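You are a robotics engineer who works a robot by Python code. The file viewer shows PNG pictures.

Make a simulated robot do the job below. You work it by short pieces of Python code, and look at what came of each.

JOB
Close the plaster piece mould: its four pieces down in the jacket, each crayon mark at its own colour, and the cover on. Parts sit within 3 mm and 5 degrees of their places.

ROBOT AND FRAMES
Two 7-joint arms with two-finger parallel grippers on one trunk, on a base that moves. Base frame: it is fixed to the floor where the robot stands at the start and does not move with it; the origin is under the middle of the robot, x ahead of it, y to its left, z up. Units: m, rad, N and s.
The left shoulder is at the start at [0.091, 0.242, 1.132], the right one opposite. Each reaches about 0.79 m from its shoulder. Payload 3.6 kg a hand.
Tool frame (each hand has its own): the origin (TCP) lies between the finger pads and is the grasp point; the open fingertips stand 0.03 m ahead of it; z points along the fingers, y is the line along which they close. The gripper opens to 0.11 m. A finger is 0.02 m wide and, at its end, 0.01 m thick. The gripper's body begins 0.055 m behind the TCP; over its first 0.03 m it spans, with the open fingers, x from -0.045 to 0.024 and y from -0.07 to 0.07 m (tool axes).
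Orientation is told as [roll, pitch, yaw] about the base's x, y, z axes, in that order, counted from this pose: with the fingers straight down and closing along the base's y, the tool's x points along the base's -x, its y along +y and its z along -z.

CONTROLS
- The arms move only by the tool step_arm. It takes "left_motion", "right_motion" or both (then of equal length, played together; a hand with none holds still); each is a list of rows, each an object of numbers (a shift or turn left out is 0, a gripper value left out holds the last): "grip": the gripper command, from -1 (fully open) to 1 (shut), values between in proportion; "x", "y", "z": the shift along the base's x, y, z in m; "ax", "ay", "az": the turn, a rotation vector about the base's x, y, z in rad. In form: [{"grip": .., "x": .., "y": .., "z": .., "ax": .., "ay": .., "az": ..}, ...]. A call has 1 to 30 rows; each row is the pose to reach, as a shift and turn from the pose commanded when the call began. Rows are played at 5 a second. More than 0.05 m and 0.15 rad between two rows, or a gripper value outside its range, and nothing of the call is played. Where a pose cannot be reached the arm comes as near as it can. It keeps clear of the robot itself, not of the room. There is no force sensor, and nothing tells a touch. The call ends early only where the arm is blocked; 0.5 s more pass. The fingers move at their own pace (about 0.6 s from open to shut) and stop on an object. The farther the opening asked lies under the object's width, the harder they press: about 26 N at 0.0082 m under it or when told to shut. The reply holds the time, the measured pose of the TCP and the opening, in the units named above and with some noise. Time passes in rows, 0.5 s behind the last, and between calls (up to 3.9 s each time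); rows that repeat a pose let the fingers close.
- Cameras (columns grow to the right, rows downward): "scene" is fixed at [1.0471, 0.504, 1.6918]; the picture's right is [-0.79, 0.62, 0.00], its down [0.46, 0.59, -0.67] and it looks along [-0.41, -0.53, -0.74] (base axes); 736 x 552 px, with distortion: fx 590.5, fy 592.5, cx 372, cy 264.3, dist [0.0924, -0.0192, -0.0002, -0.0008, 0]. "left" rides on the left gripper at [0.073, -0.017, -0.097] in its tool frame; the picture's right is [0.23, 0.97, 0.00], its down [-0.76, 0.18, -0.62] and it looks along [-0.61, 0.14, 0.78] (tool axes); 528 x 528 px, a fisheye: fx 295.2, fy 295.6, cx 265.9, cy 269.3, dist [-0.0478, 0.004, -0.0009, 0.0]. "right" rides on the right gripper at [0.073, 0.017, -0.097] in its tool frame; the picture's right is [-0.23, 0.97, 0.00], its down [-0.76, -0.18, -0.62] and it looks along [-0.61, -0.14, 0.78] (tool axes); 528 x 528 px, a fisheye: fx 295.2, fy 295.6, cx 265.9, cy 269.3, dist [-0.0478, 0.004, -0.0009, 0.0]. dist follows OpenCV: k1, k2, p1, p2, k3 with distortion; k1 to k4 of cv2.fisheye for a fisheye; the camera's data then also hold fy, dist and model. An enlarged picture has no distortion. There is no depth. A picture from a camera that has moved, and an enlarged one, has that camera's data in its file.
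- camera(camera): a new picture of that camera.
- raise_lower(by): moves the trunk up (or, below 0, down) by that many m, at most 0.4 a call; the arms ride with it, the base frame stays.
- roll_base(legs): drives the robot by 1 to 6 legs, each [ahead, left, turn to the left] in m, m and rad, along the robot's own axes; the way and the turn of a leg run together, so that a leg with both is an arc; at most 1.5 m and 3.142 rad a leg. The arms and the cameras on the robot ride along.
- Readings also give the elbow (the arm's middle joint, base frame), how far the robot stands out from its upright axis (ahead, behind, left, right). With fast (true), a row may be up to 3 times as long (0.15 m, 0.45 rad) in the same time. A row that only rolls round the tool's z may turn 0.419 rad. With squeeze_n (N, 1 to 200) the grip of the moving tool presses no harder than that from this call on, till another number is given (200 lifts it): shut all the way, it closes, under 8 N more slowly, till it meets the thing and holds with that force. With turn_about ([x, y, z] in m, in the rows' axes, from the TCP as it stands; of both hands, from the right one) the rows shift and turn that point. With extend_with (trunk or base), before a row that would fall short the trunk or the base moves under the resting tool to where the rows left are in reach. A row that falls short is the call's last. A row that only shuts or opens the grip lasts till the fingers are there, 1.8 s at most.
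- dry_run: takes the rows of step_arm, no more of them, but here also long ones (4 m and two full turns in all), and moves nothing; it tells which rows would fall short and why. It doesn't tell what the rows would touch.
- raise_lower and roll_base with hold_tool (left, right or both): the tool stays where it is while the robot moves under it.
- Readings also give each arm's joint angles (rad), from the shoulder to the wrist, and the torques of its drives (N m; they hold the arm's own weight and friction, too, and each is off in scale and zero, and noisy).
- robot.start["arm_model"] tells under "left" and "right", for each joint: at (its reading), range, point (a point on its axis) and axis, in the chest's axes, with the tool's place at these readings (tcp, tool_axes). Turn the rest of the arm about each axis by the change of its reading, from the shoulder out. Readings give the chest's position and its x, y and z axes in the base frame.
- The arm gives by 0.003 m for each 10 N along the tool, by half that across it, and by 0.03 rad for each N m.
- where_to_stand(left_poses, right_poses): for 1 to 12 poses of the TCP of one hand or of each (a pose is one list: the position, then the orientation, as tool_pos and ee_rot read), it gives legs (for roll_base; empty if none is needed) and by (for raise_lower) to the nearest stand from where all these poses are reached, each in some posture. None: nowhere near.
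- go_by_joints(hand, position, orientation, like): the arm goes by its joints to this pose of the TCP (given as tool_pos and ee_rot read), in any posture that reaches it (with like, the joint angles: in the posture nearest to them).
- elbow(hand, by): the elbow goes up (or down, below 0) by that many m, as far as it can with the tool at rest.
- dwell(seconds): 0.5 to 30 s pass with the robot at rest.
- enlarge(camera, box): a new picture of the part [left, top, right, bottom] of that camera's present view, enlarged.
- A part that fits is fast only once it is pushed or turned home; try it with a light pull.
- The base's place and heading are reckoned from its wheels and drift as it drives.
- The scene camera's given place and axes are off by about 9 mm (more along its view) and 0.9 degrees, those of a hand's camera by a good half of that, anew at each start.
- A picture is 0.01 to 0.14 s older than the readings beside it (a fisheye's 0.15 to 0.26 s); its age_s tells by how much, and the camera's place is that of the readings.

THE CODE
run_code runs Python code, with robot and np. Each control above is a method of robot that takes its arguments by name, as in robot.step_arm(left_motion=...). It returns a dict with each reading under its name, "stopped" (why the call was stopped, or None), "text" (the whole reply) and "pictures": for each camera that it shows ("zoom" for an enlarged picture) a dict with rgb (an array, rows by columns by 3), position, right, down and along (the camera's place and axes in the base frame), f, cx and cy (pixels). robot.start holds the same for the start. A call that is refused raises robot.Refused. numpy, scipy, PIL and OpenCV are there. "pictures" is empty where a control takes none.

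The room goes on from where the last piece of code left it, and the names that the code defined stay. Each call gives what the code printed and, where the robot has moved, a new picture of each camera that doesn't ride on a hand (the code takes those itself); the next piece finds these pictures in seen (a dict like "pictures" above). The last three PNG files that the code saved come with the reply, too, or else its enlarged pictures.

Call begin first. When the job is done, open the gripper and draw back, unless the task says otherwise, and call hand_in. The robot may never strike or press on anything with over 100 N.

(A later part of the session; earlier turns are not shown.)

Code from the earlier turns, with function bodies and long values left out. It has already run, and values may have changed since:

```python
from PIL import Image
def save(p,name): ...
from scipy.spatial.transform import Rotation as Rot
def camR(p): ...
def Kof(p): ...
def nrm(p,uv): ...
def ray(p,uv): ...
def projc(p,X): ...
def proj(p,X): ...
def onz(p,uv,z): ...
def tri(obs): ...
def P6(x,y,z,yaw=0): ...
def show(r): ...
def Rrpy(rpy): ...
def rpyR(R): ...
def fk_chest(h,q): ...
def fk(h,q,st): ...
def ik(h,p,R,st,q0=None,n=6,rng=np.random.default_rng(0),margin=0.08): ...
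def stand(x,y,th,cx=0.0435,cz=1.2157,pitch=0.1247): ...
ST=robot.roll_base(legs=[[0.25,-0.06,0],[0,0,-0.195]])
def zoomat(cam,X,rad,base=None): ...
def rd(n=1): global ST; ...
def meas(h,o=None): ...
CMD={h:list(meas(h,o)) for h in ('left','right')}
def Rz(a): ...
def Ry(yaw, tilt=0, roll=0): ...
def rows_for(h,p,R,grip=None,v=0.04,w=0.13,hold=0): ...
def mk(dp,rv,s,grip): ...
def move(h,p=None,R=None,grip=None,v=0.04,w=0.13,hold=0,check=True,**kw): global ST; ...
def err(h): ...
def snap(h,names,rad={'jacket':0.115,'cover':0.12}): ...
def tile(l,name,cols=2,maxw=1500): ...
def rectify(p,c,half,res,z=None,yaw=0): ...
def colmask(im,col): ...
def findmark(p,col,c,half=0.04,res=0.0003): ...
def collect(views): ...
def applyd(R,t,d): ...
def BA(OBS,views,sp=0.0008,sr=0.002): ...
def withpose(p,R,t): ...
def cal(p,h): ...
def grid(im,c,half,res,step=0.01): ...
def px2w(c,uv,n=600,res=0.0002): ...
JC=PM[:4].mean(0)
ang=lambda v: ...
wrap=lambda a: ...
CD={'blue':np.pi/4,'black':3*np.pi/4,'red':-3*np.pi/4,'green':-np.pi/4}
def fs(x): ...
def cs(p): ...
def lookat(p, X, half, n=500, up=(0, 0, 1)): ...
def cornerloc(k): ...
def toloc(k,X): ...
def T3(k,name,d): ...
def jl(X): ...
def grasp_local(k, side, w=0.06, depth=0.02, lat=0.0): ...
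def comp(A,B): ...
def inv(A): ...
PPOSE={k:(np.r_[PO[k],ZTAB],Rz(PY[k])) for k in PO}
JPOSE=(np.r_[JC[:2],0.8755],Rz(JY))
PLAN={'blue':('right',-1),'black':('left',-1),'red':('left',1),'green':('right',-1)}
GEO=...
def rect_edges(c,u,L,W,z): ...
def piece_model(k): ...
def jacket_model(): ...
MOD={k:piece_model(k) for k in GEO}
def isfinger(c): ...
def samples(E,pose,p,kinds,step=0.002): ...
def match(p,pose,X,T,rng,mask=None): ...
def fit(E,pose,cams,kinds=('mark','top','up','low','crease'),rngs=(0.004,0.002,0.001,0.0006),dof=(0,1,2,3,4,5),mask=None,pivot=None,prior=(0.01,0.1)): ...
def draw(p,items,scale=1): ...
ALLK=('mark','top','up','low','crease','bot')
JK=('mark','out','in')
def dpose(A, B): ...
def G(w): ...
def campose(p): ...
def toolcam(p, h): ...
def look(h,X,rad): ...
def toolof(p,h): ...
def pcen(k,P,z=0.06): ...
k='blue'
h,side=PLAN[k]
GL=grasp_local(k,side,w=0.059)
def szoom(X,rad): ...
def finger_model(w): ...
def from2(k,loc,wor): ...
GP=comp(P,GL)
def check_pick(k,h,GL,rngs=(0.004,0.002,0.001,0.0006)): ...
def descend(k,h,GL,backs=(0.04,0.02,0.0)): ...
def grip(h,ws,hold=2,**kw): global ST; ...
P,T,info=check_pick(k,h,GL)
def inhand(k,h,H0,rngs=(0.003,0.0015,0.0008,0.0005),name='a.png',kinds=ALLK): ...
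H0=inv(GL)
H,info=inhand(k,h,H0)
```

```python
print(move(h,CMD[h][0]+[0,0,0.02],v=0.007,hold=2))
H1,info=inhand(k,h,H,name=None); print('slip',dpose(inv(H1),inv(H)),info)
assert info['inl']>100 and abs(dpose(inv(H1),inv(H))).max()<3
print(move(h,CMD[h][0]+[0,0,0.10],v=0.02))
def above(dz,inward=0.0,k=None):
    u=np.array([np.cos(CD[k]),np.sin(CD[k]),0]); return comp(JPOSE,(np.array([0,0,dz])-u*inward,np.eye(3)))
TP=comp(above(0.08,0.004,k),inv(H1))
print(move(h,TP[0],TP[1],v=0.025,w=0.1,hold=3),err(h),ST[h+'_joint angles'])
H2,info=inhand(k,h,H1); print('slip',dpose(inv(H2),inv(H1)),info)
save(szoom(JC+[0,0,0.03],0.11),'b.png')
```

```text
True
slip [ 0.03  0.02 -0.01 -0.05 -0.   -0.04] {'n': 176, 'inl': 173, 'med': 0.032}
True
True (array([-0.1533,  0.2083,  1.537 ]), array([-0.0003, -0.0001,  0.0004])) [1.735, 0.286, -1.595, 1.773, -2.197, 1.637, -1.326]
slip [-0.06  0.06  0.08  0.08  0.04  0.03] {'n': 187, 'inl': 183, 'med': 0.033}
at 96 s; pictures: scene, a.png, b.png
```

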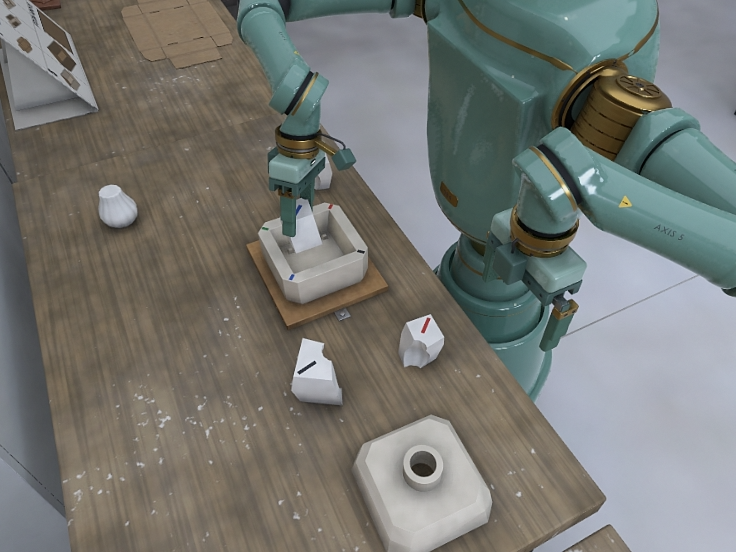

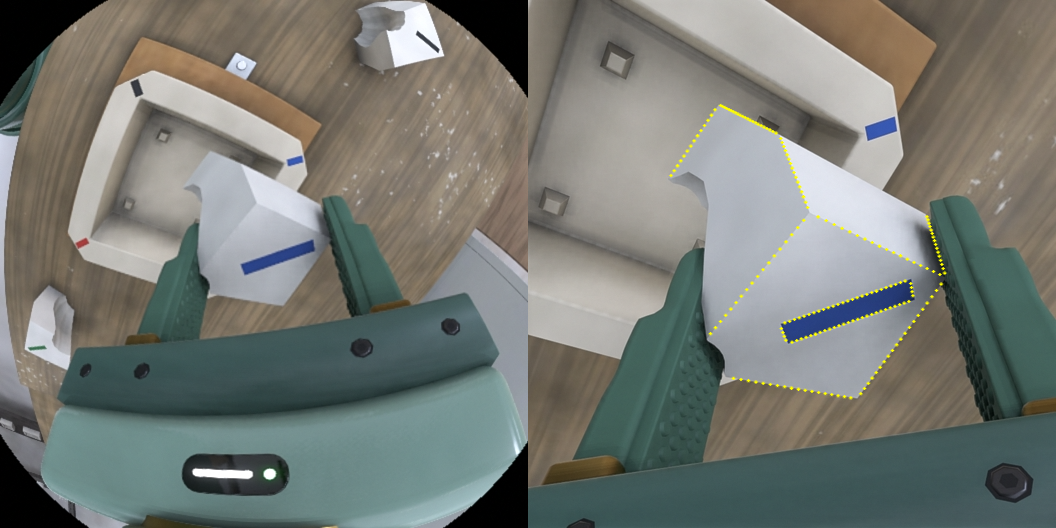

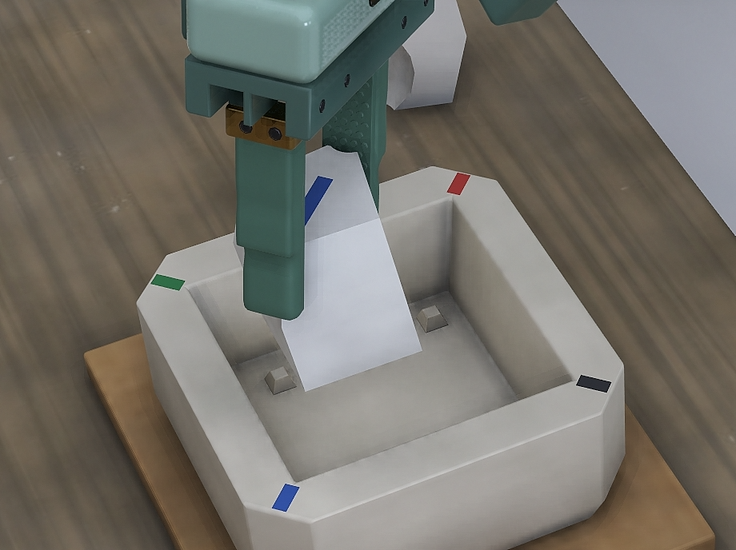

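```python
def verts(k): return np.array([x for e in MOD[k] for x in e[:2]])
from scipy.spatial import ConvexHull
HULL={k:ConvexHull(verts(k)).equations for k in GEO}
def occl(W,C,k,P,grow=0.0015):
    # does the ray from camera C to W pass through (grown) hull of piece k at pose P
    a=P[1].T@(C-P[0]); B=(W-P[0])@P[1]; Eq=HULL[k]
    d0=Eq[:,:3]@a+Eq[:,3]-grow; d1=B@Eq[:,:3].T+Eq[:,3]-grow; dd=d1-d0
    with np.errstate(divide='ignore',invalid='ignore'):
        t=-d0/dd
    t0=np.max(np.where(dd<0,t,0),1); t1=np.min(np.where(dd>0,t,1),1)
    dist=np.linalg.norm(W-C,axis=1)
    return (np.maximum(t0,0)<np.minimum(t1,1))&((1-t0)*dist>0.004)
PLACED={}
def mkmask(items):
    def m(W,p):
        ok=np.ones(len(W),bool)
        for kk,P in items: ok&=~occl(W,p['position'],kk,P)
        return ok
    return m
def offs(k,Rel):
    c=np.r_[0.038*np.sqrt(2)*np.cos(CD[k]),0.038*np.sqrt(2)*np.sin(CD[k]),0]
    return 'foot %s top %s rot %s'%(((Rel[0]+Rel[1]@c-c)*1000).round(1),((Rel[0]+Rel[1]@(c+[0,0,0.078])-c-[0,0,0.078])*1000).round(1),np.degrees(Rot.from_matrix(Rel[1]).as_rotvec()).round(2))
def rel(k,h,H0,name='a.png',rngs=(0.004,0.002,0.001,0.0006)):
    b=robot.camera(camera=h)['pictures'][h]; bt=toolcam(b,h); T=toolof(cal(b,h),h)
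    J0=comp(inv(T),JPOSE)
    zp=toolcam(zoomat(h,pcen(k,H0),0.062,bt),h)
    zs=[]
    for kk in CD:
        X=J0[0]+J0[1]@[0.075*np.cos(CD[kk]),0.075*np.sin(CD[kk]),0.046]; uv=proj(bt,X)[0]
        if 20<uv[0]<508 and 15<uv[1]<310:
            try: zs.append(toolcam(zoomat(h,X,0.055,bt),h))
            except Exception as ex: pass
    pl=[(kk,comp(J0,PP)) for kk,PP in PLACED.items()]
    def inj(W,p):  # hide what lies down in the jacket behind its wall
        B=(W-J0[0])@J0[1]; a=J0[1].T@(p['position']-J0[0]); t=(0.046-a[2])/(B[:,2]-a[2]); Q=a+(B-a)*t[:,None]
        return (B[:,2]>0.047)|(np.abs(Q[:,:2]).max(1)<0.058)
    mp=mkmask(pl)
    H,info=fit(MOD[k],H0,[zp],kinds=ALLK,rngs=(0.002,0.001,0.0005),mask=lambda W,p:mp(W,p)&inj(W,p))
    J,ij=fit(MOD['jacket'],J0,zs+[bt],kinds=JK,rngs=rngs,mask=mkmask(pl+[(k,H)]))
    Rel=comp(inv(J),H)
    print(offs(k,Rel),'| slip',dpose(inv(H),inv(H0)),info,'| J',dpose(J,J0),ij)
    if name: tile([draw(bt,[(MOD['jacket'],J,JK,(255,0,255))]),draw(zp,[(MOD[k],H,ALLK,(255,255,0)),(MOD['jacket'],J,JK,(255,0,255))])],name)
    return Rel,H,J,T
Rel,H,J,T=rel(k,h,H2)
def scene_piece(k,Rel0,name='b.png',extra=()):
    sz=szoom(JC+[0,0,0.01],0.1)
    P0=comp(JPOSE,Rel0); pl=[(kk,comp(JPOSE,PP)) for kk,PP in PLACED.items() if kk!=k]
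    Js,ij=fit(MOD['jacket'],JPOSE,[sz],kinds=JK,rngs=(0.002,0.001,0.0006),dof=(0,1,5),mask=mkmask(pl+[(k,P0)]))
    Image.fromarray(draw(sz,[(MOD[k],comp(Js,Rel0),ALLK,(255,255,0))])).save(name); print('scene jacket',dpose(Js,JPOSE),ij)
scene_piece(k,Rel)
```

```text
foot [-4.  -2.6 81.5] top [-3.9 -3.2 81.5] rot [ 0.4   0.09 -0.04] | slip [-0. -0.  0.  0. -0.  0.] {'n': 183, 'inl': 180, 'med': 0.033} | J [-0.03 -0.74 -1.26 -0.32 -0.32  0.1 ] {'n': 973, 'inl': 643, 'med': 0.196}
scene jacket [0.16 0.7  0.   0.   0.   0.04] {'n': 566, 'inl': 420, 'med': 0.113}
at 96 s; pictures: a.png, b.png
```

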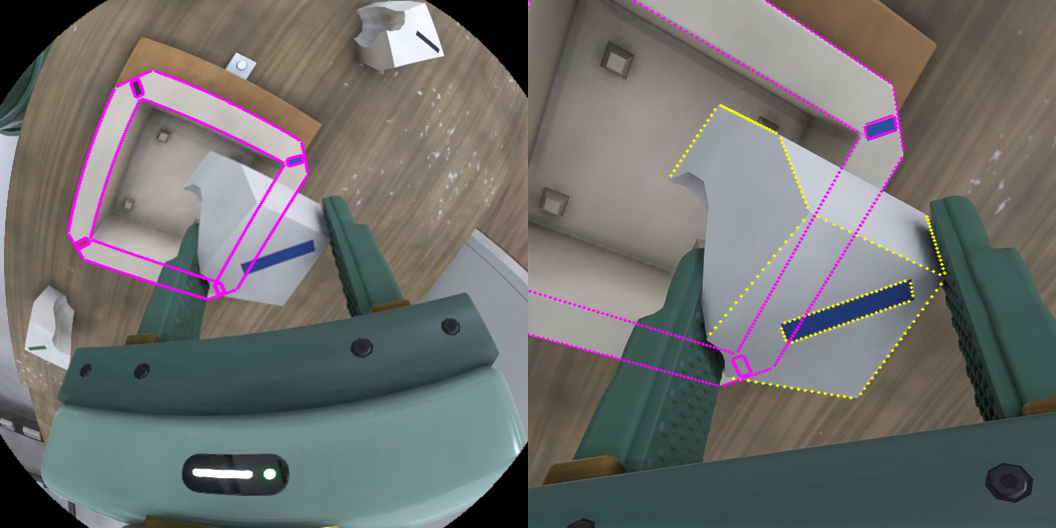

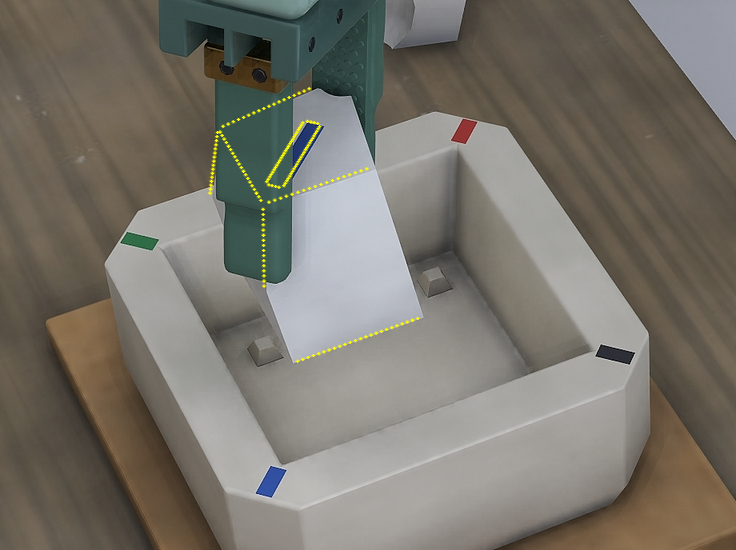

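```python
def steer(k,h,H,J,dz,inward=0.0,v=0.008,off=(0,0)):
    u=np.array([np.cos(CD[k]),np.sin(CD[k]),0]); Rd=(np.array([off[0],off[1],dz])-u*inward,np.eye(3))
    Dl=comp(comp(J,Rd),inv(H)); N_=comp(tuple(CMD[h]),Dl)
    return move(h,N_[0],N_[1],v=v,hold=4)
for dz,inw in ((0.04,0.002),(0.018,0.0015),(0.007,0.0005)):
    assert steer(k,h,H,J,dz,inw)
    Hn=H; Rel,H,J,T=rel(k,h,H)
    if abs(dpose(inv(H),inv(Hn))).max()>1.5: print('slipped'); break
scene_piece(k,Rel); print(ST[h+'_joint torques'],err(h))
```

```text
foot [-1.6 -1.7 38.9] top [-1.5 -1.4 38.9] rot [-0.27  0.1  -0.04] | slip [-0.   -0.    0.   -0.01  0.01 -0.  ] {'n': 176, 'inl': 174, 'med': 0.032} | J [-1.01  0.2   0.46 -0.14  0.09  0.18] {'n': 1050, 'inl': 732, 'med': 0.191}
foot [-0.3 -1.2 18. ] top [-0.2 -1.4 18. ] rot [ 0.11  0.09 -0.15] | slip [ 0.   -0.01  0.   -0.01 -0.    0.01] {'n': 181, 'inl': 179, 'med': 0.029} | J [-1.05 -0.56 -0.21 -0.09 -0.05  0.17] {'n': 955, 'inl': 674, 'med': 0.182}
foot [ 0.1 -0.4  7.4] top [-0.1 -0.1  7.4] rot [-0.17 -0.13 -0.13] | slip [-0.   -0.01  0.01 -0.01 -0.01 -0.  ] {'n': 157, 'inl': 155, 'med': 0.032} | J [-0.54 -0.85  1.17 -0.12 -0.36  0.17] {'n': 858, 'inl': 672, 'med': 0.156}
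scene jacket [0.13 0.74 0.   0.   0.   0.05] {'n': 518, 'inl': 369, 'med': 0.121}
[15.89, 0.4, 8.28, 0.05, -0.31, -0.12, 0.06] (array([-1.8429, -0.4312,  0.673 ]), array([ 0.    , -0.0016, -0.0045]))
at 101 s; pictures: scene, a.png, b.png
```

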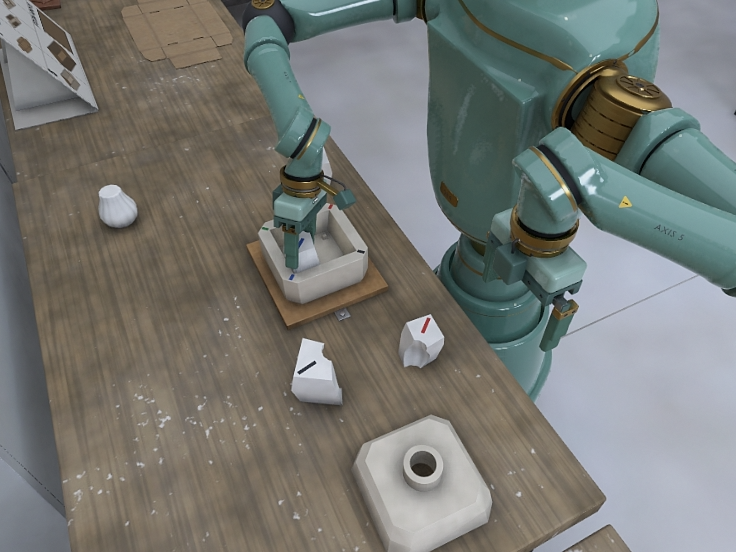

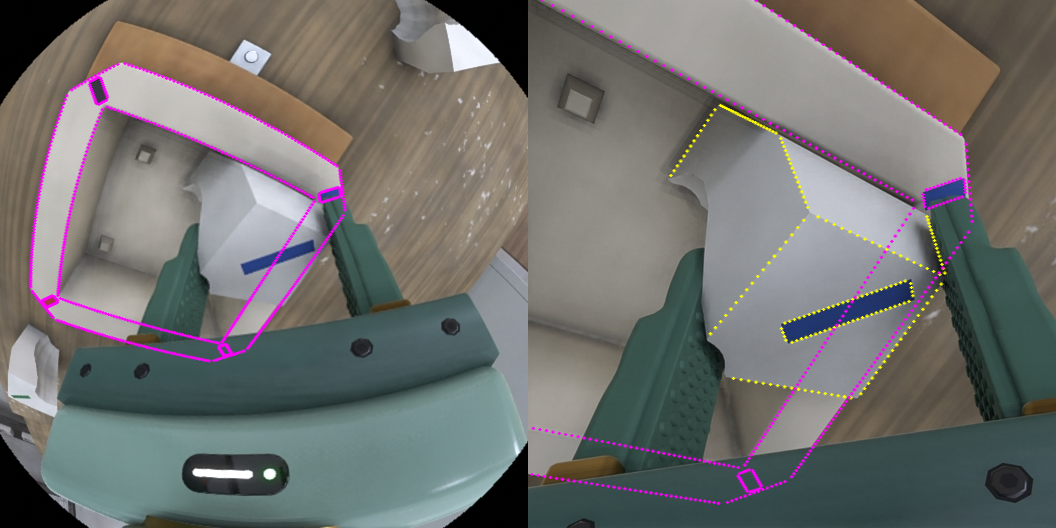

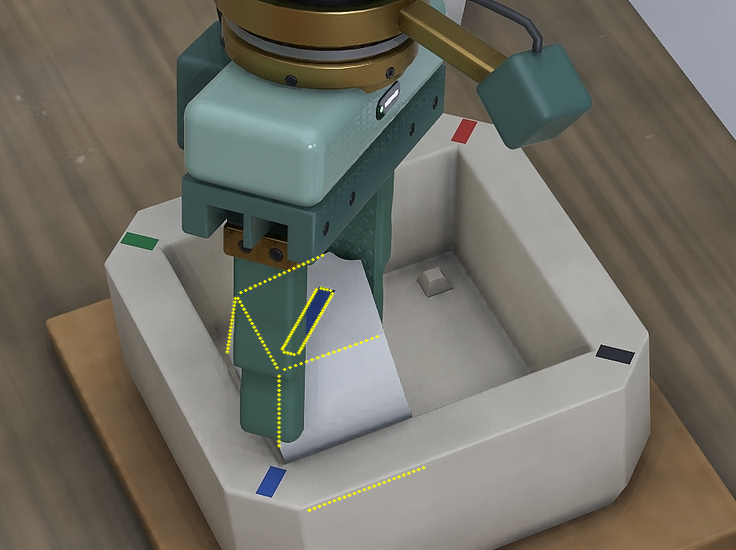

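```python
for dz,inw in ((0.0025,0.0003),(-0.0007,0.0)):
    assert steer(k,h,H,J,dz,inw,v=0.003)
    Hn=H; Rel,H,J,T=rel(k,h,H); print(ST[h+'_joint torques'],err(h))
    if abs(dpose(inv(H),inv(Hn))).max()>1.5: print('slipped'); break
scene_piece(k,Rel)
```

```text
foot [ 0.3 -0.2  2.1] top [0.2 0.1 2.1] rot [-0.2  -0.12  0.36] | slip [ 0.06  0.01 -0.09  0.02  0.08  0.03] {'n': 166, 'inl': 160, 'med': 0.038} | J [-1.95 -1.27 -0.83 -0.16 -0.21  0.1 ] {'n': 825, 'inl': 643, 'med': 0.144}
[15.88, -0.04, 7.81, 0.71, -0.26, -0.13, 0.04] (array([-0.3525, -0.5562,  0.2033]), array([-0.0038, -0.0025,  0.0022]))
foot [ 0.1 -0.7 -0.1] top [-0.2 -0.5 -0.1] rot [-0.19 -0.26 -0.12] | slip [ 0.25  0.05 -0.36  0.11  0.46  0.13] {'n': 155, 'inl': 148, 'med': 0.036} | J [-0.55 -0.61 -0.5  -0.16 -0.01  0.21] {'n': 912, 'inl': 671, 'med': 0.17}
[15.53, -0.36, 8.11, 0.24, -0.28, -0.18, -0.01] (array([0.0328, 0.0475, 0.7408]), array([-0.0001,  0.0047, -0.0015]))
scene jacket [0.13 0.7  0.   0.   0.   0.03] {'n': 497, 'inl': 372, 'med': 0.152}
at 104 s; pictures: scene, a.png, b.png
```

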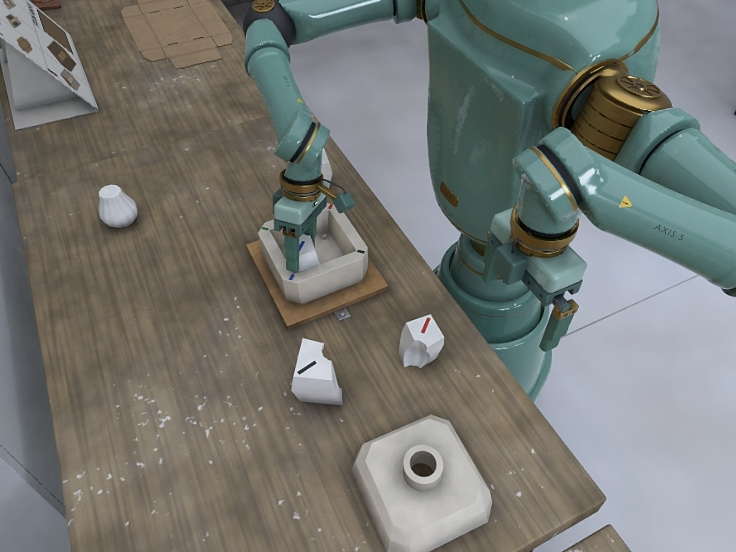

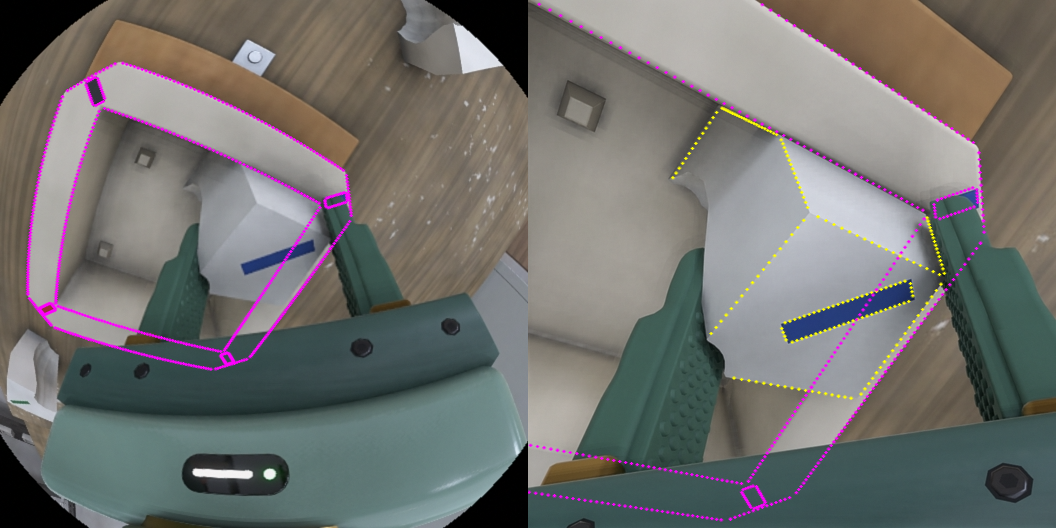

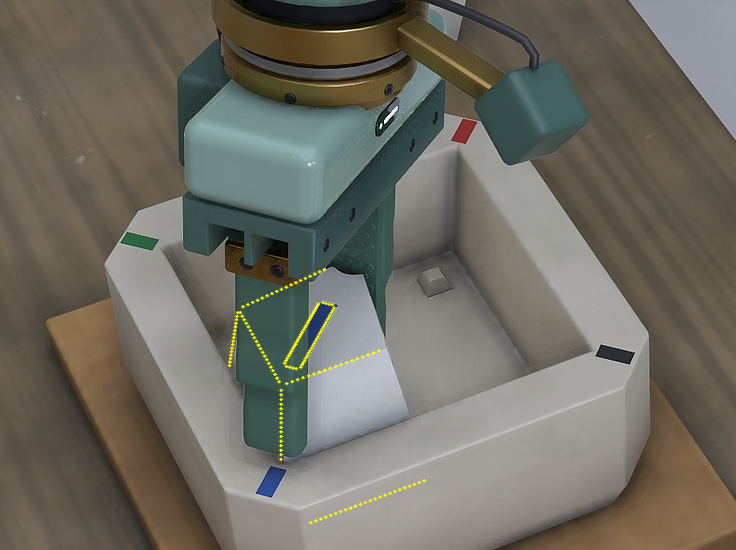

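```python
print(grip(h,[0.05,0.055,0.059,0.063,0.068,0.074]))
Rel,H,J,T=rel(k,h,H,name=None)
print(move(h,CMD[h][0]-CMD[h][1][:,2]*0.06,v=0.01))
print(move(h,CMD[h][0]+[0,0,0.04],v=0.02,hold=3))
PLACED[k]=Rel
I3=(np.zeros(3),np.eye(3))
def survey(h,name='a.png'):
    b=robot.camera(camera=h)['pictures'][h]; bc=cal(b,h)
    zs=[]
    for kk in CD:
        X=JPOSE[0]+JPOSE[1]@[0.055*np.cos(CD[kk]),0.055*np.sin(CD[kk]),0.06]
        try: zs.append(cal(zoomat(h,X,0.065,bc),h))
        except Exception as ex: pass
    pl=[(kk,comp(JPOSE,PP)) for kk,PP in PLACED.items()]
    J,ij=fit(MOD['jacket'],JPOSE,zs+[bc],kinds=JK,mask=mkmask(pl)); print('jacket',dpose(J,JPOSE),ij)
    items=[(MOD['jacket'],J,JK,(255,0,255))]; out={}
    for kk in PLACED:
        mp=mkmask([(k2,comp(J,PP)) for k2,PP in PLACED.items() if k2!=kk])
        def inj(W,p):
            B=(W-J[0])@J[1]; a=J[1].T@(p['position']-J[0]); t=(0.046-a[2])/(B[:,2]-a[2]); Q=a+(B-a)*t[:,None]
            return (B[:,2]>0.047)|(np.abs(Q[:,:2]).max(1)<0.058)
        P,info=fit(MOD[kk],comp(J,PLACED[kk]),zs,kinds=ALLK,rngs=(0.002,0.001,0.0005),mask=lambda W,p:mp(W,p)&inj(W,p))
        out[kk]=comp(inv(J),P); print(kk,offs(kk,out[kk]),info); items.append((MOD[kk],P,('mark','top','up'),(255,255,0)))
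    zz=cal(zoomat(h,JC+[0,0,0.01],0.1,bc),h)
    tile([zz['rgb'],draw(zz,items)],name); return out
out=survey(h); save(szoom(JC+[0,0,0.01],0.1),'b.png')
```

```text
0.0744
foot [ 0.1 -1.1 -0.7] top [ 0.2 -1.1 -0.7] rot [ 0.01  0.07 -0.1 ] | slip [ 0.51  0.67  0.42 -0.25 -0.06 -0.06] {'n': 169, 'inl': 158, 'med': 0.039} | J [-1.4  -1.01  0.23 -0.06 -0.24  0.17] {'n': 864, 'inl': 646, 'med': 0.156}
True
True
jacket [-1.6  -0.66 -1.11 -0.14  0.31 -0.07] {'n': 1312, 'inl': 941, 'med': 0.183}
blue foot [ 0.6  2.1 -0.1] top [-0.4 -1.  -0.1] rot [ 2.24 -0.8   0.68] {'n': 377, 'inl': 316, 'med': 0.082}
at 109 s; pictures: scene, a.png, b.png
```

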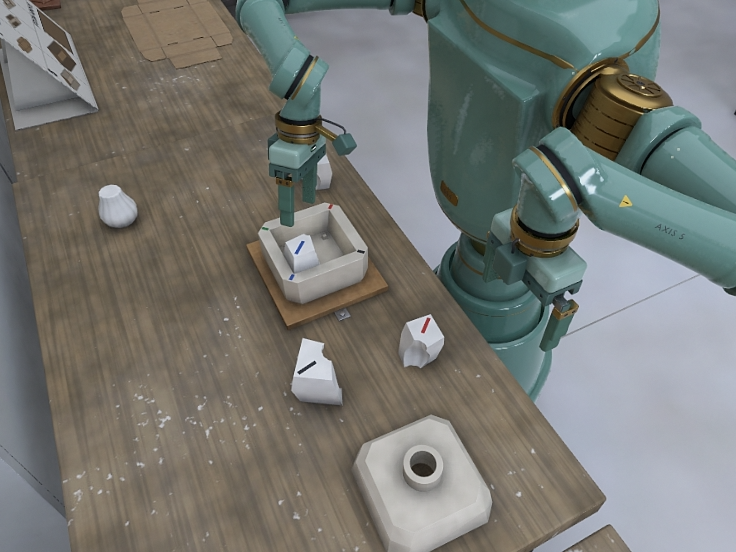

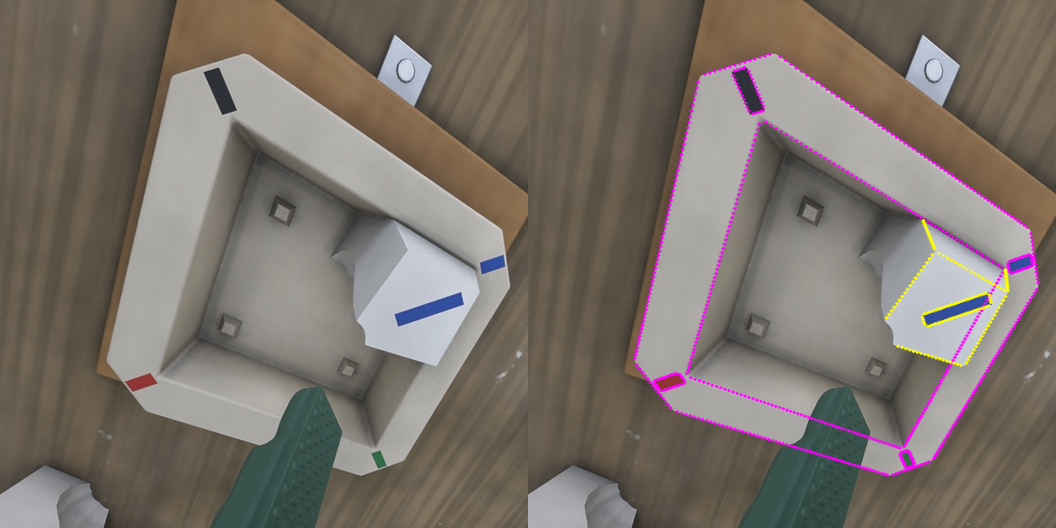

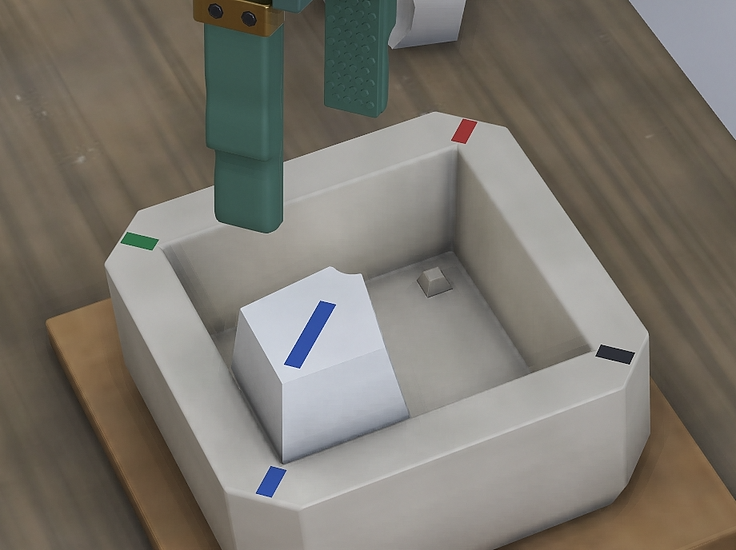

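```python
def incam(p,J):
    t,R=comp(inv(J),campose(p)); return withpose(p,R,t)
def inj0(W,p):
    a=p['position']; t=(0.046-a[2])/(W[:,2]-a[2]); Q=a+(W-a)*t[:,None]
    return (W[:,2]>0.048)|(np.abs(Q[:,:2]).max(1)<0.057)
def jcams(h):
    pl=[(kk,comp(JPOSE,PP)) for kk,PP in PLACED.items()]
    if h=='scene':
        zs=[szoom(JC+[0,0,0.0],0.085)]; J,ij=fit(MOD['jacket'],JPOSE,zs,kinds=JK,dof=(0,1,5),rngs=(0.002,0.001,0.0006),mask=mkmask(pl))
    else:
        b=robot.camera(camera=h)['pictures'][h]; bc=cal(b,h); zs=[]
        for kk in CD:
            X=JPOSE[0]+JPOSE[1]@[0.055*np.cos(CD[kk]),0.055*np.sin(CD[kk]),0.06]
            try: zs.append(cal(zoomat(h,X,0.065,bc),h))
            except Exception as ex: pass
        J,ij=fit(MOD['jacket'],JPOSE,zs+[bc],kinds=JK,mask=mkmask(pl))
        zs.append(cal(zoomat(h,JC+[0,0,0.01],0.1,bc),h))
    print(h,'jacket',dpose(J,JPOSE),ij); return [incam(z,J) for z in zs]
def survey(hs,name='a.png',update=True):
    sets=[jcams(h) for h in hs]; cams=[c for s in sets for c in s]; out={}
    for kk in PLACED:
        mp=mkmask([(k2,PP) for k2,PP in PLACED.items() if k2!=kk])
        P,info=fit(MOD[kk],PLACED[kk],cams,kinds=ALLK,rngs=(0.0015,0.0008,0.0005),mask=lambda W,p:mp(W,p)&inj0(W,p))
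        out[kk]=P; print(kk,offs(kk,P),info)
    if update: PLACED.update(out)
    tile([draw(s[-1],[(MOD[kk],P,('mark','top'),(255,255,0)) for kk,P in out.items()]) for s in sets],name); return out
out=survey([h,'scene'])
```

```text
right jacket [-1.6  -0.66 -1.12 -0.14  0.32 -0.07] {'n': 1309, 'inl': 939, 'med': 0.178}
scene jacket [0.18 0.8  0.   0.   0.   0.03] {'n': 584, 'inl': 414, 'med': 0.135}
blue foot [-1.  -0.2  0. ] top [-0.5 -0.8  0. ] rot [0.46 0.38 0.09] {'n': 671, 'inl': 607, 'med': 0.066}
at 109 s; pictures: a.png
```

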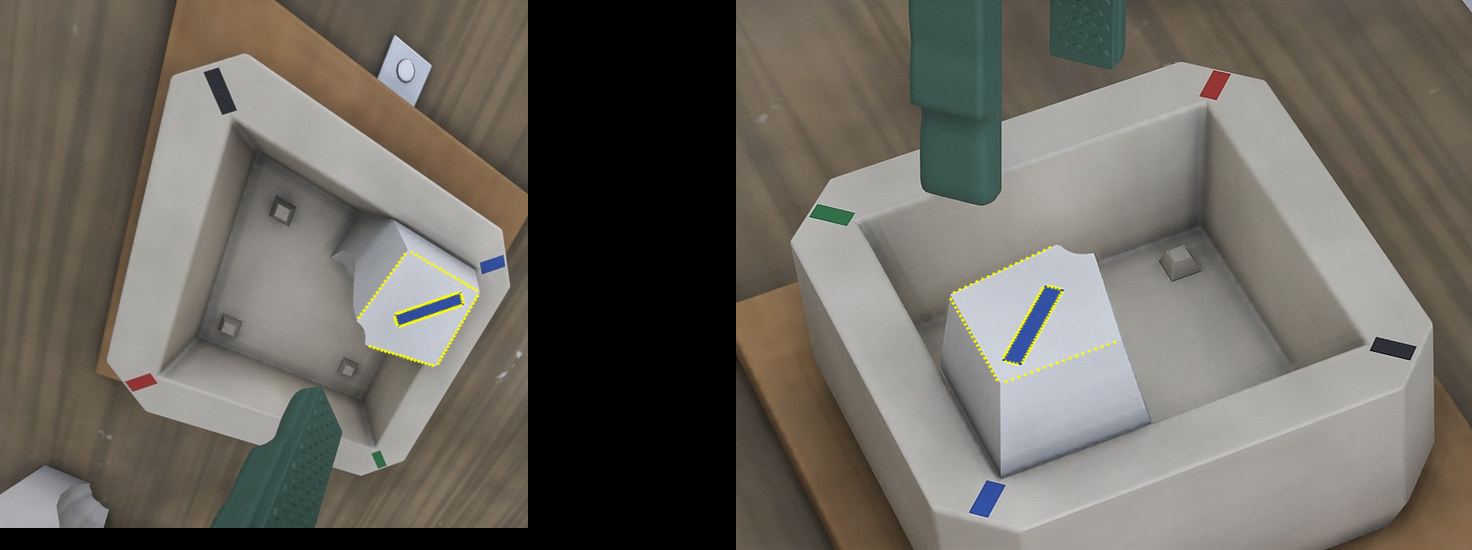

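```python
print(move('right',CMD['right'][0]+[0,0,0.03]))
print(move('right',[0.62,-0.42,1.10],Ry(-2.2)))
k='black'; h,side=PLAN[k]; GL=grasp_local(k,side,w=0.060,depth=0.020); GP=comp(PPOSE[k],GL)
print(move(h,GP[0]-GP[1][:,2]*0.07+[0,0,0.07],GP[1],grip=G(0.084)))
print(move(h,GP[0]-GP[1][:,2]*0.07,GP[1],v=0.015,hold=4),err(h),ST[h+'_width'],ST[h+'_joint angles'])
P,T,info=check_pick(k,h,GL)
```

```text
True
True
True
True (array([ 1.3134, -0.6695,  0.1281]), array([0.001 , 0.0044, 0.001 ])) 0.0841 [1.428, 0.777, -1.349, 1.82, 1.782, -1.902, 0.253]
piece vs known [-1.72  0.16 -0.19  0.14  0.18  0.09] {'n': 167, 'inl': 163, 'med': 0.032}
tool vs wanted [ -0.83   1.24 -69.89   0.36   0.    -0.11]
at 117 s; pictures: scene, a.png
```

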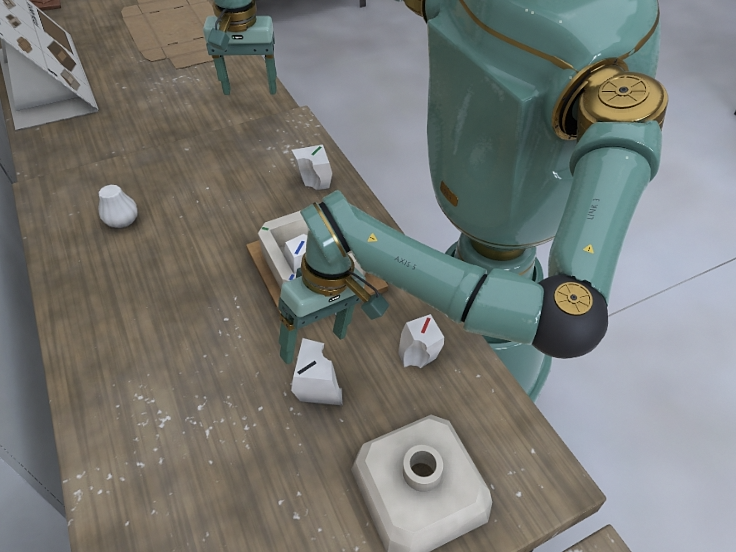

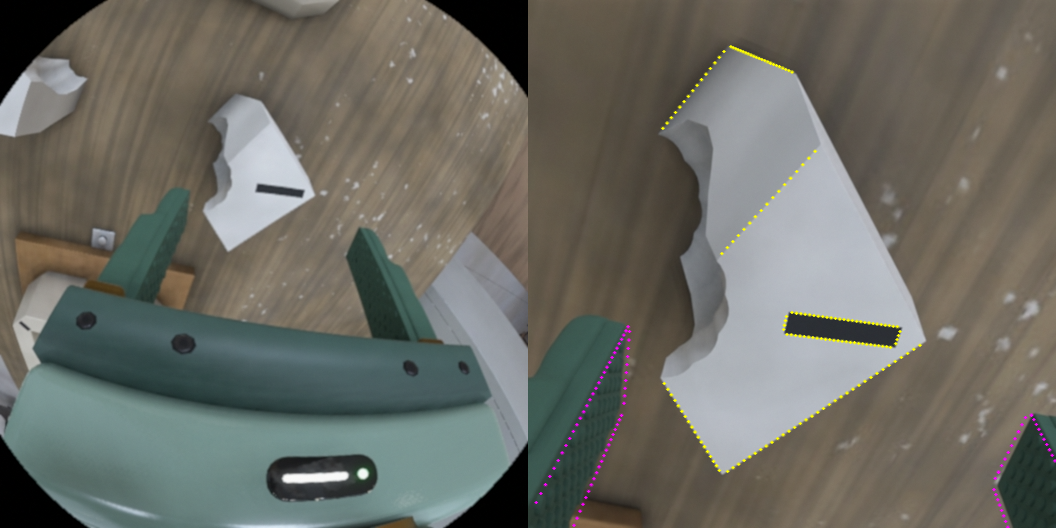

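```python
def drypath(h,poses):
    rows=[]
    for p,R in poses:
        dp=p-CMD[h][0]; rv=Rot.from_matrix(R@CMD[h][1].T).as_rotvec(); rows.append(mk(dp,rv,1,None))
    return robot.dry_run(**{h+'_motion':rows})['text']
def carry_path(k,GL):
    A=comp(PPOSE[k],GL); B=comp(JPOSE,GL)
    return [A,(A[0]+[0,0,0.15],A[1]),(B[0]+[0,0,0.11],B[1]),B,(B[0]-B[1][:,2]*0.07,B[1])]
t=drypath(h,carry_path(k,GL)); print(t)
def descend(k,h,GL,backs=(0.04,0.018,0.0)):
    GP=comp(PPOSE[k],GL)
    P,T,info=check_pick(k,h,GL)
    for bk in backs:
        if info['inl']<0.7*info['n'] or info['inl']<70 or np.abs(dpose(P,PPOSE[k])[:3]).max()>4: print('MISMATCH'); return False
        W=comp(P,GL); want=W[0]-W[1][:,2]*bk
        if not move(h,CMD[h][0]+(want-T[0]),GP[1],v=0.01,hold=4): return False
        P,T,info=check_pick(k,h,GL)
    return True
if 'every row' in t:
    print(descend(k,h,GL)); save(szoom(pcen(k,PPOSE[k],0.07),0.08),'b.png')
```

```text
every row is in reach
piece vs known [-1.72  0.17 -0.19  0.14  0.18  0.09] {'n': 167, 'inl': 163, 'med': 0.033}
tool vs wanted [ -0.83   1.25 -69.89   0.37   0.    -0.11]
piece vs known [-1.11  0.81 -0.19  0.07  0.23  0.01] {'n': 167, 'inl': 163, 'med': 0.032}
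tool vs wanted [  0.64  -1.17 -38.5    0.37   0.02  -0.13]
piece vs known [-1.43  0.47  0.2   0.1   0.26 -0.01] {'n': 193, 'inl': 180, 'med': 0.035}
tool vs wanted [  0.18   0.41 -18.93   0.41  -0.03  -0.06]
piece vs known [-0.01  0.99  0.19  0.14  0.24  0.05] {'n': 194, 'inl': 181, 'med': 0.027}
tool vs wanted [-1.1  -0.58  0.92  0.41 -0.07 -0.06]
True
at 121 s; pictures: scene, a.png, b.png
```

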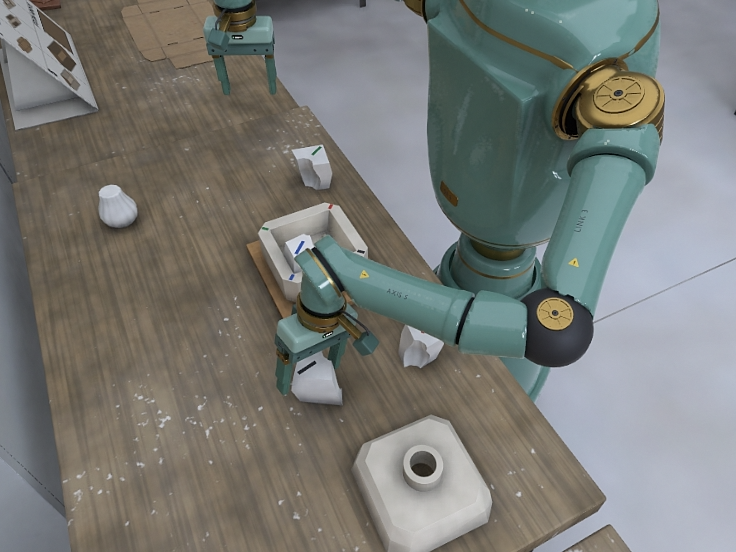

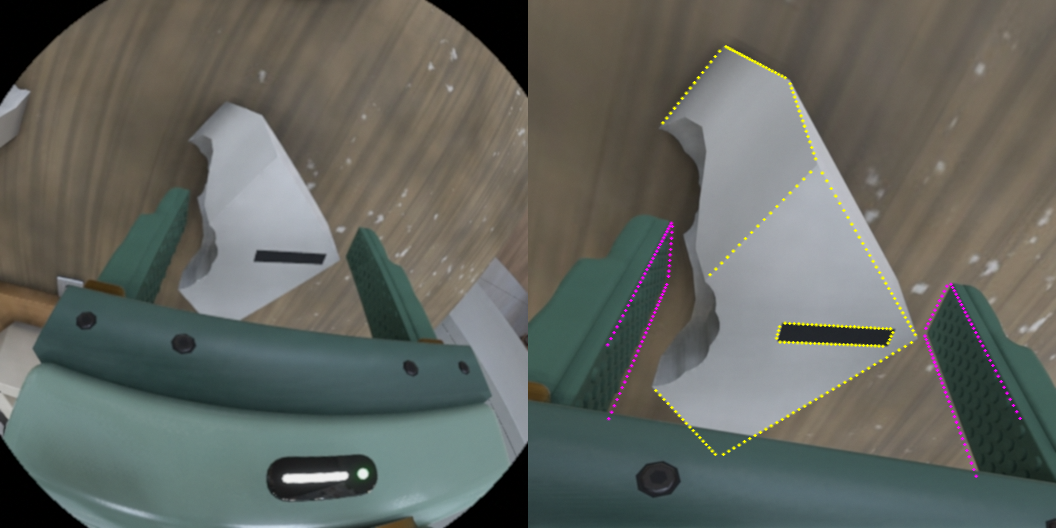

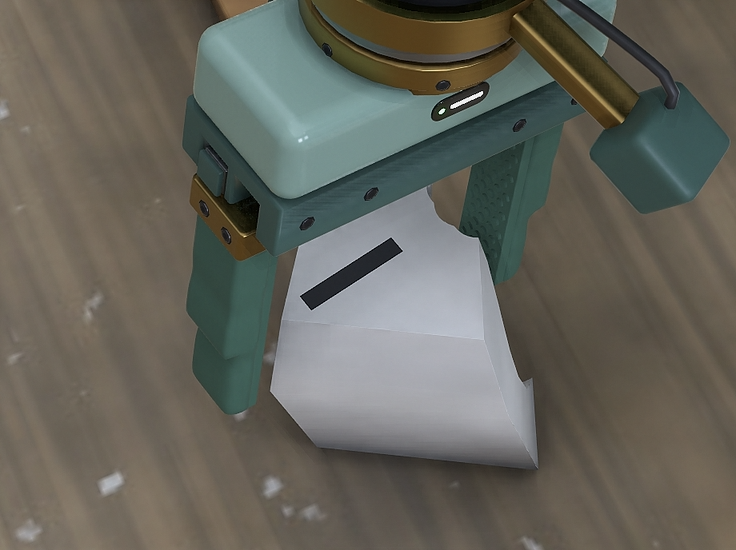

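```python
P,T,info=check_pick(k,h,GL); assert info['inl']>120 and np.abs(dpose(T,comp(P,GL))[:3]).max()<3
print(grip(h,[0.075,0.068,0.063,0.059,0.055,0.051,0.04,0.0]),err(h))
H,info=inhand(k,h,inv(GL),name=None); print('grasp vs plan',dpose(inv(H),GL),info)
assert info['inl']>100 and abs(dpose(inv(H),GL)).max()<5
print(move(h,CMD[h][0]+[0,0,0.02],v=0.007,hold=3))
H1,info=inhand(k,h,H); print('slip',dpose(inv(H1),inv(H)),info,ST[h+'_width'])
save(szoom(pcen(k,PPOSE[k],0.07),0.08),'b.png')
```

```text
piece vs known [-0.01  0.99  0.19  0.14  0.23  0.05] {'n': 195, 'inl': 182, 'med': 0.028}
tool vs wanted [-1.1  -0.58  0.92  0.41 -0.07 -0.06]
0.0586 (array([-0.4458, -0.7891, -0.8575]), array([ 0.001 , -0.0006, -0.    ]))
grasp vs plan [-0.66  0.34  0.44  0.1  -0.35  0.81] {'n': 171, 'inl': 161, 'med': 0.022}
True
slip [-0.03  0.01  0.05 -0.06  0.   -0.02] {'n': 179, 'inl': 171, 'med': 0.023} 0.0586
at 126 s; pictures: scene, a.png, b.png
```

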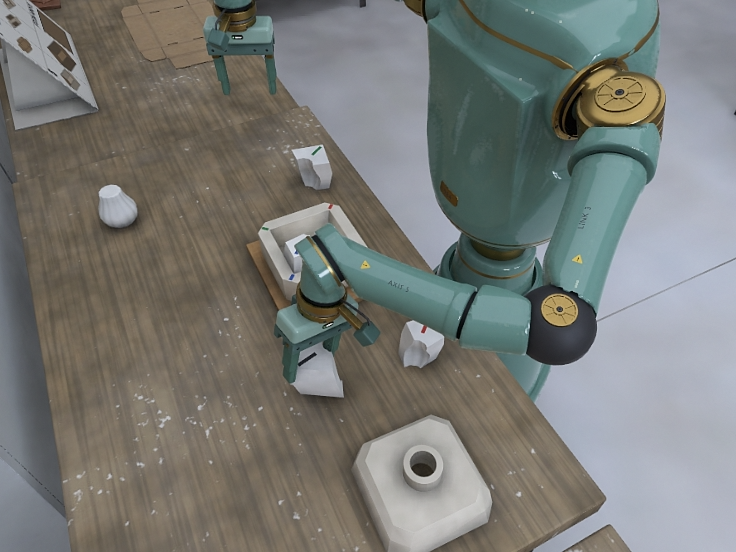

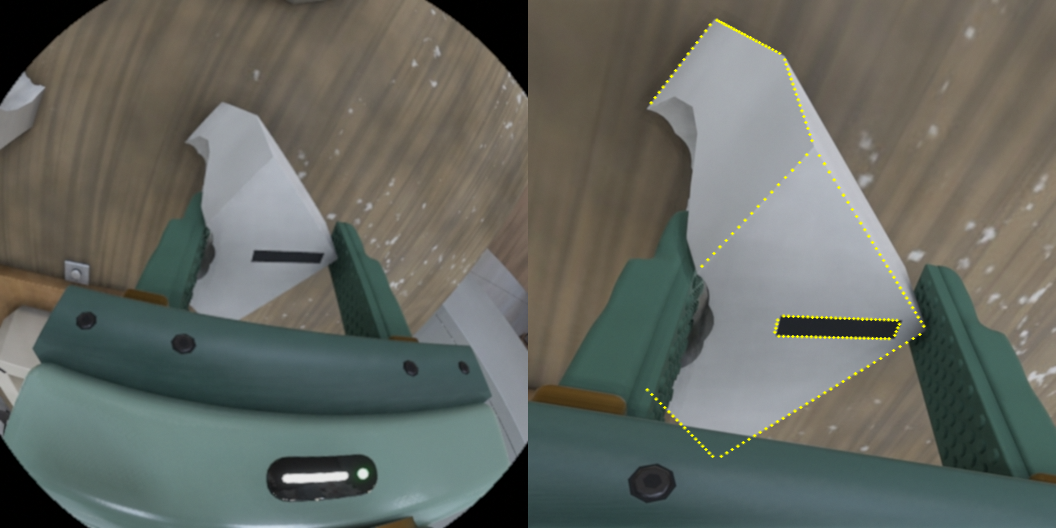

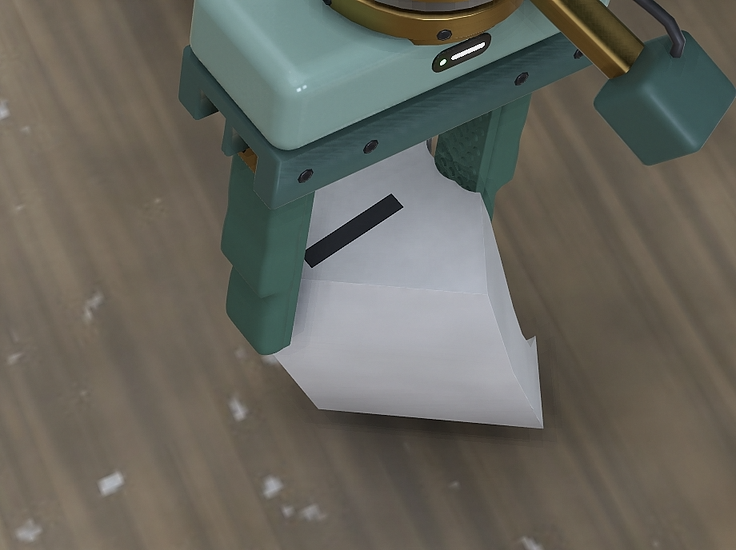

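```python
print(move(h,CMD[h][0]+[0,0,0.125],v=0.02))
TP=comp(comp(JPOSE,(np.array([0,-0.003,0.105]),np.eye(3))),inv(H1))
print(move(h,TP[0],TP[1],v=0.025,w=0.1,hold=4),err(h),ST[h+'_joint angles'])
Rel,H,J,T=rel(k,h,H1); scene_piece(k,Rel)
```

```text
True
True (array([-1.3817,  0.1504,  0.9451]), array([-0.0023,  0.0005,  0.0002])) [2.136, 0.101, -1.96, 1.655, 2.663, -1.719, 2.653]
foot [ -0.7  -3.1 105.8] top [ -1.   -2.8 105.8] rot [-0.21 -0.21 -0.  ] | slip [ 0.06 -0.18 -0.12 -0.22  0.06  0.  ] {'n': 170, 'inl': 162, 'med': 0.037} | J [ 0.65 -0.1  -0.25  0.03  0.03  0.01] {'n': 920, 'inl': 736, 'med': 0.067}
scene jacket [0.16 0.75 0.   0.   0.   0.02] {'n': 513, 'inl': 331, 'med': 0.214}
at 133 s; pictures: scene, a.png, b.png
```

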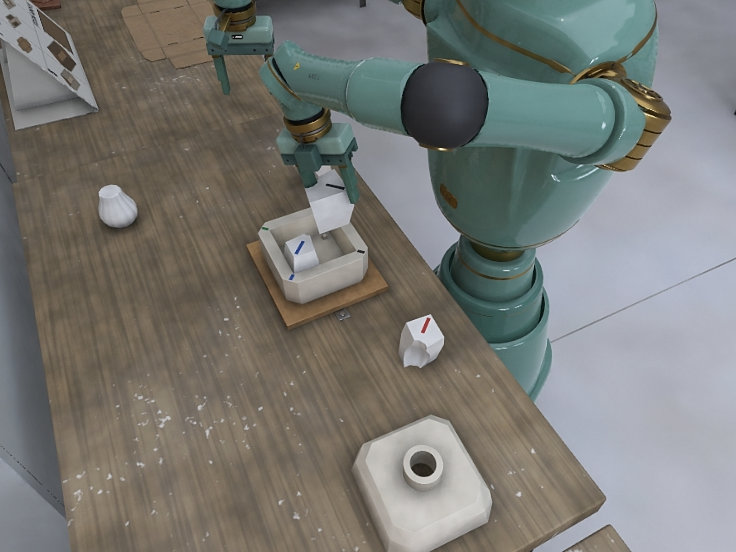

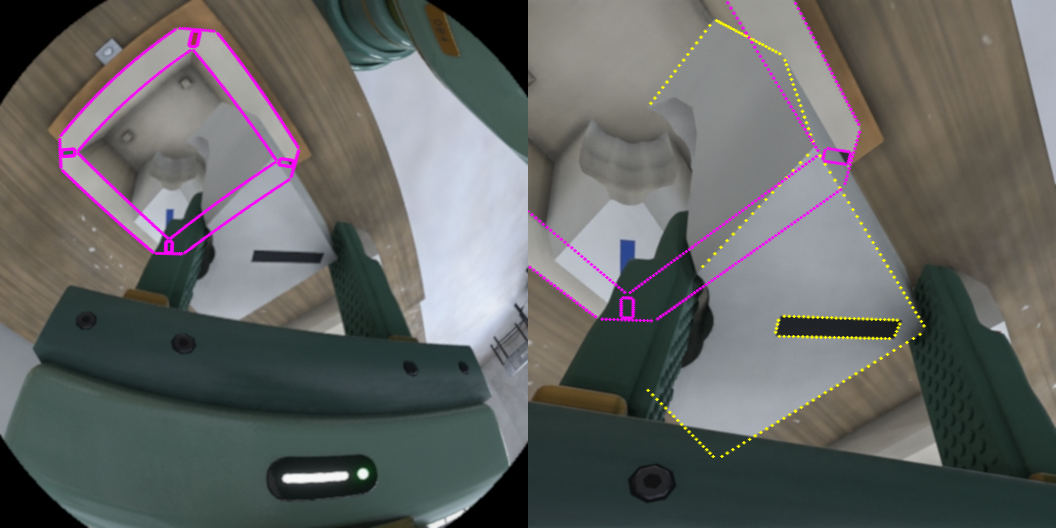

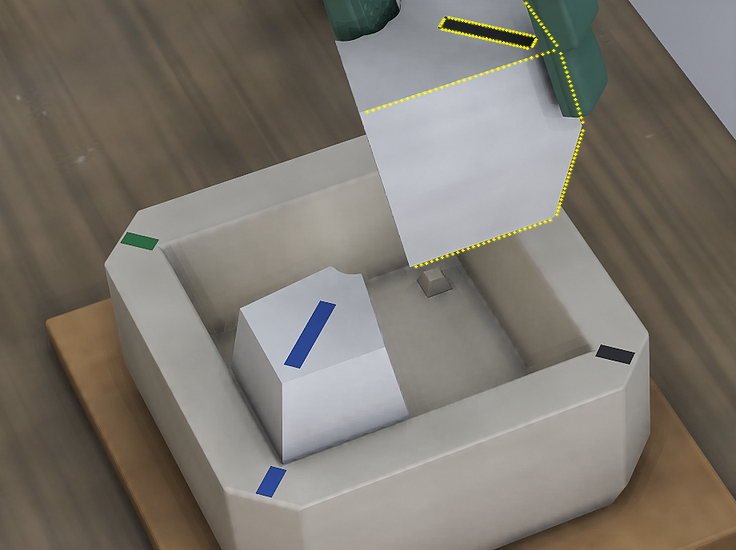

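```python
for dz,off in ((0.06,(0,-0.002)),(0.035,(0,-0.0015)),(0.017,(0,-0.001)),(0.007,(0,-0.0003))):
    assert steer(k,h,H,J,dz,0,off=off)
    Hn=H; Rel,H,J,T=rel(k,h,H)
    if abs(dpose(inv(H),inv(Hn))).max()>1.5: print('slipped'); break
scene_piece(k,Rel); print(ST[h+'_joint torques'],err(h),ST[h+'_joint angles'])
```

```text
foot [-0.4 -1.8 59.8] top [-0.6 -1.5 59.8] rot [-0.27 -0.15 -0.04] | slip [ 0.01 -0.02 -0.01 -0.01 -0.04  0.01] {'n': 177, 'inl': 176, 'med': 0.025} | J [-0.31 -1.31 -1.24 -0.02  0.14  0.07] {'n': 1158, 'inl': 990, 'med': 0.096}
foot [ 0.3 -0.4 35. ] top [ 0.6 -0.4 35. ] rot [ 0.03  0.27 -0.06] | slip [-0.03  0.02  0.03  0.    0.01 -0.02] {'n': 181, 'inl': 177, 'med': 0.025} | J [-0.41 -1.1  -0.61 -0.06  0.18  0.15] {'n': 1142, 'inl': 1000, 'med': 0.106}
foot [-1.  -1.6 17.3] top [-1.4 -1.8 17.3] rot [ 0.15 -0.25  0.  ] | slip [ 0.02 -0.02 -0.04 -0.01 -0.01  0.03] {'n': 182, 'inl': 178, 'med': 0.025} | J [-0.28 -0.28 -1.45  0.05  0.02  0.16] {'n': 991, 'inl': 845, 'med': 0.111}
foot [ 0.9 -0.9  6.9] top [ 0.9 -0.6  6.9] rot [-0.22 -0.02 -0.01] | slip [-0.02 -0.    0.03 -0.01  0.01 -0.02] {'n': 175, 'inl': 169, 'med': 0.023} | J [ 0.48 -1.03  0.37 -0.    0.11  0.05] {'n': 917, 'inl': 766, 'med': 0.12}
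scene jacket [ 0.15  0.78  0.    0.    0.   -0.05] {'n': 433, 'inl': 315, 'med': 0.145}
[12.38, -0.17, 7.37, -0.79, 0.47, -0.01, -0.01] (array([-0.7919, -0.6425,  0.9544]), array([-0.0067,  0.0004,  0.0026])) [1.936, 0.07, -2.049, 1.635, 2.416, -1.555, 2.623]
at 140 s; pictures: scene, a.png, b.png
```

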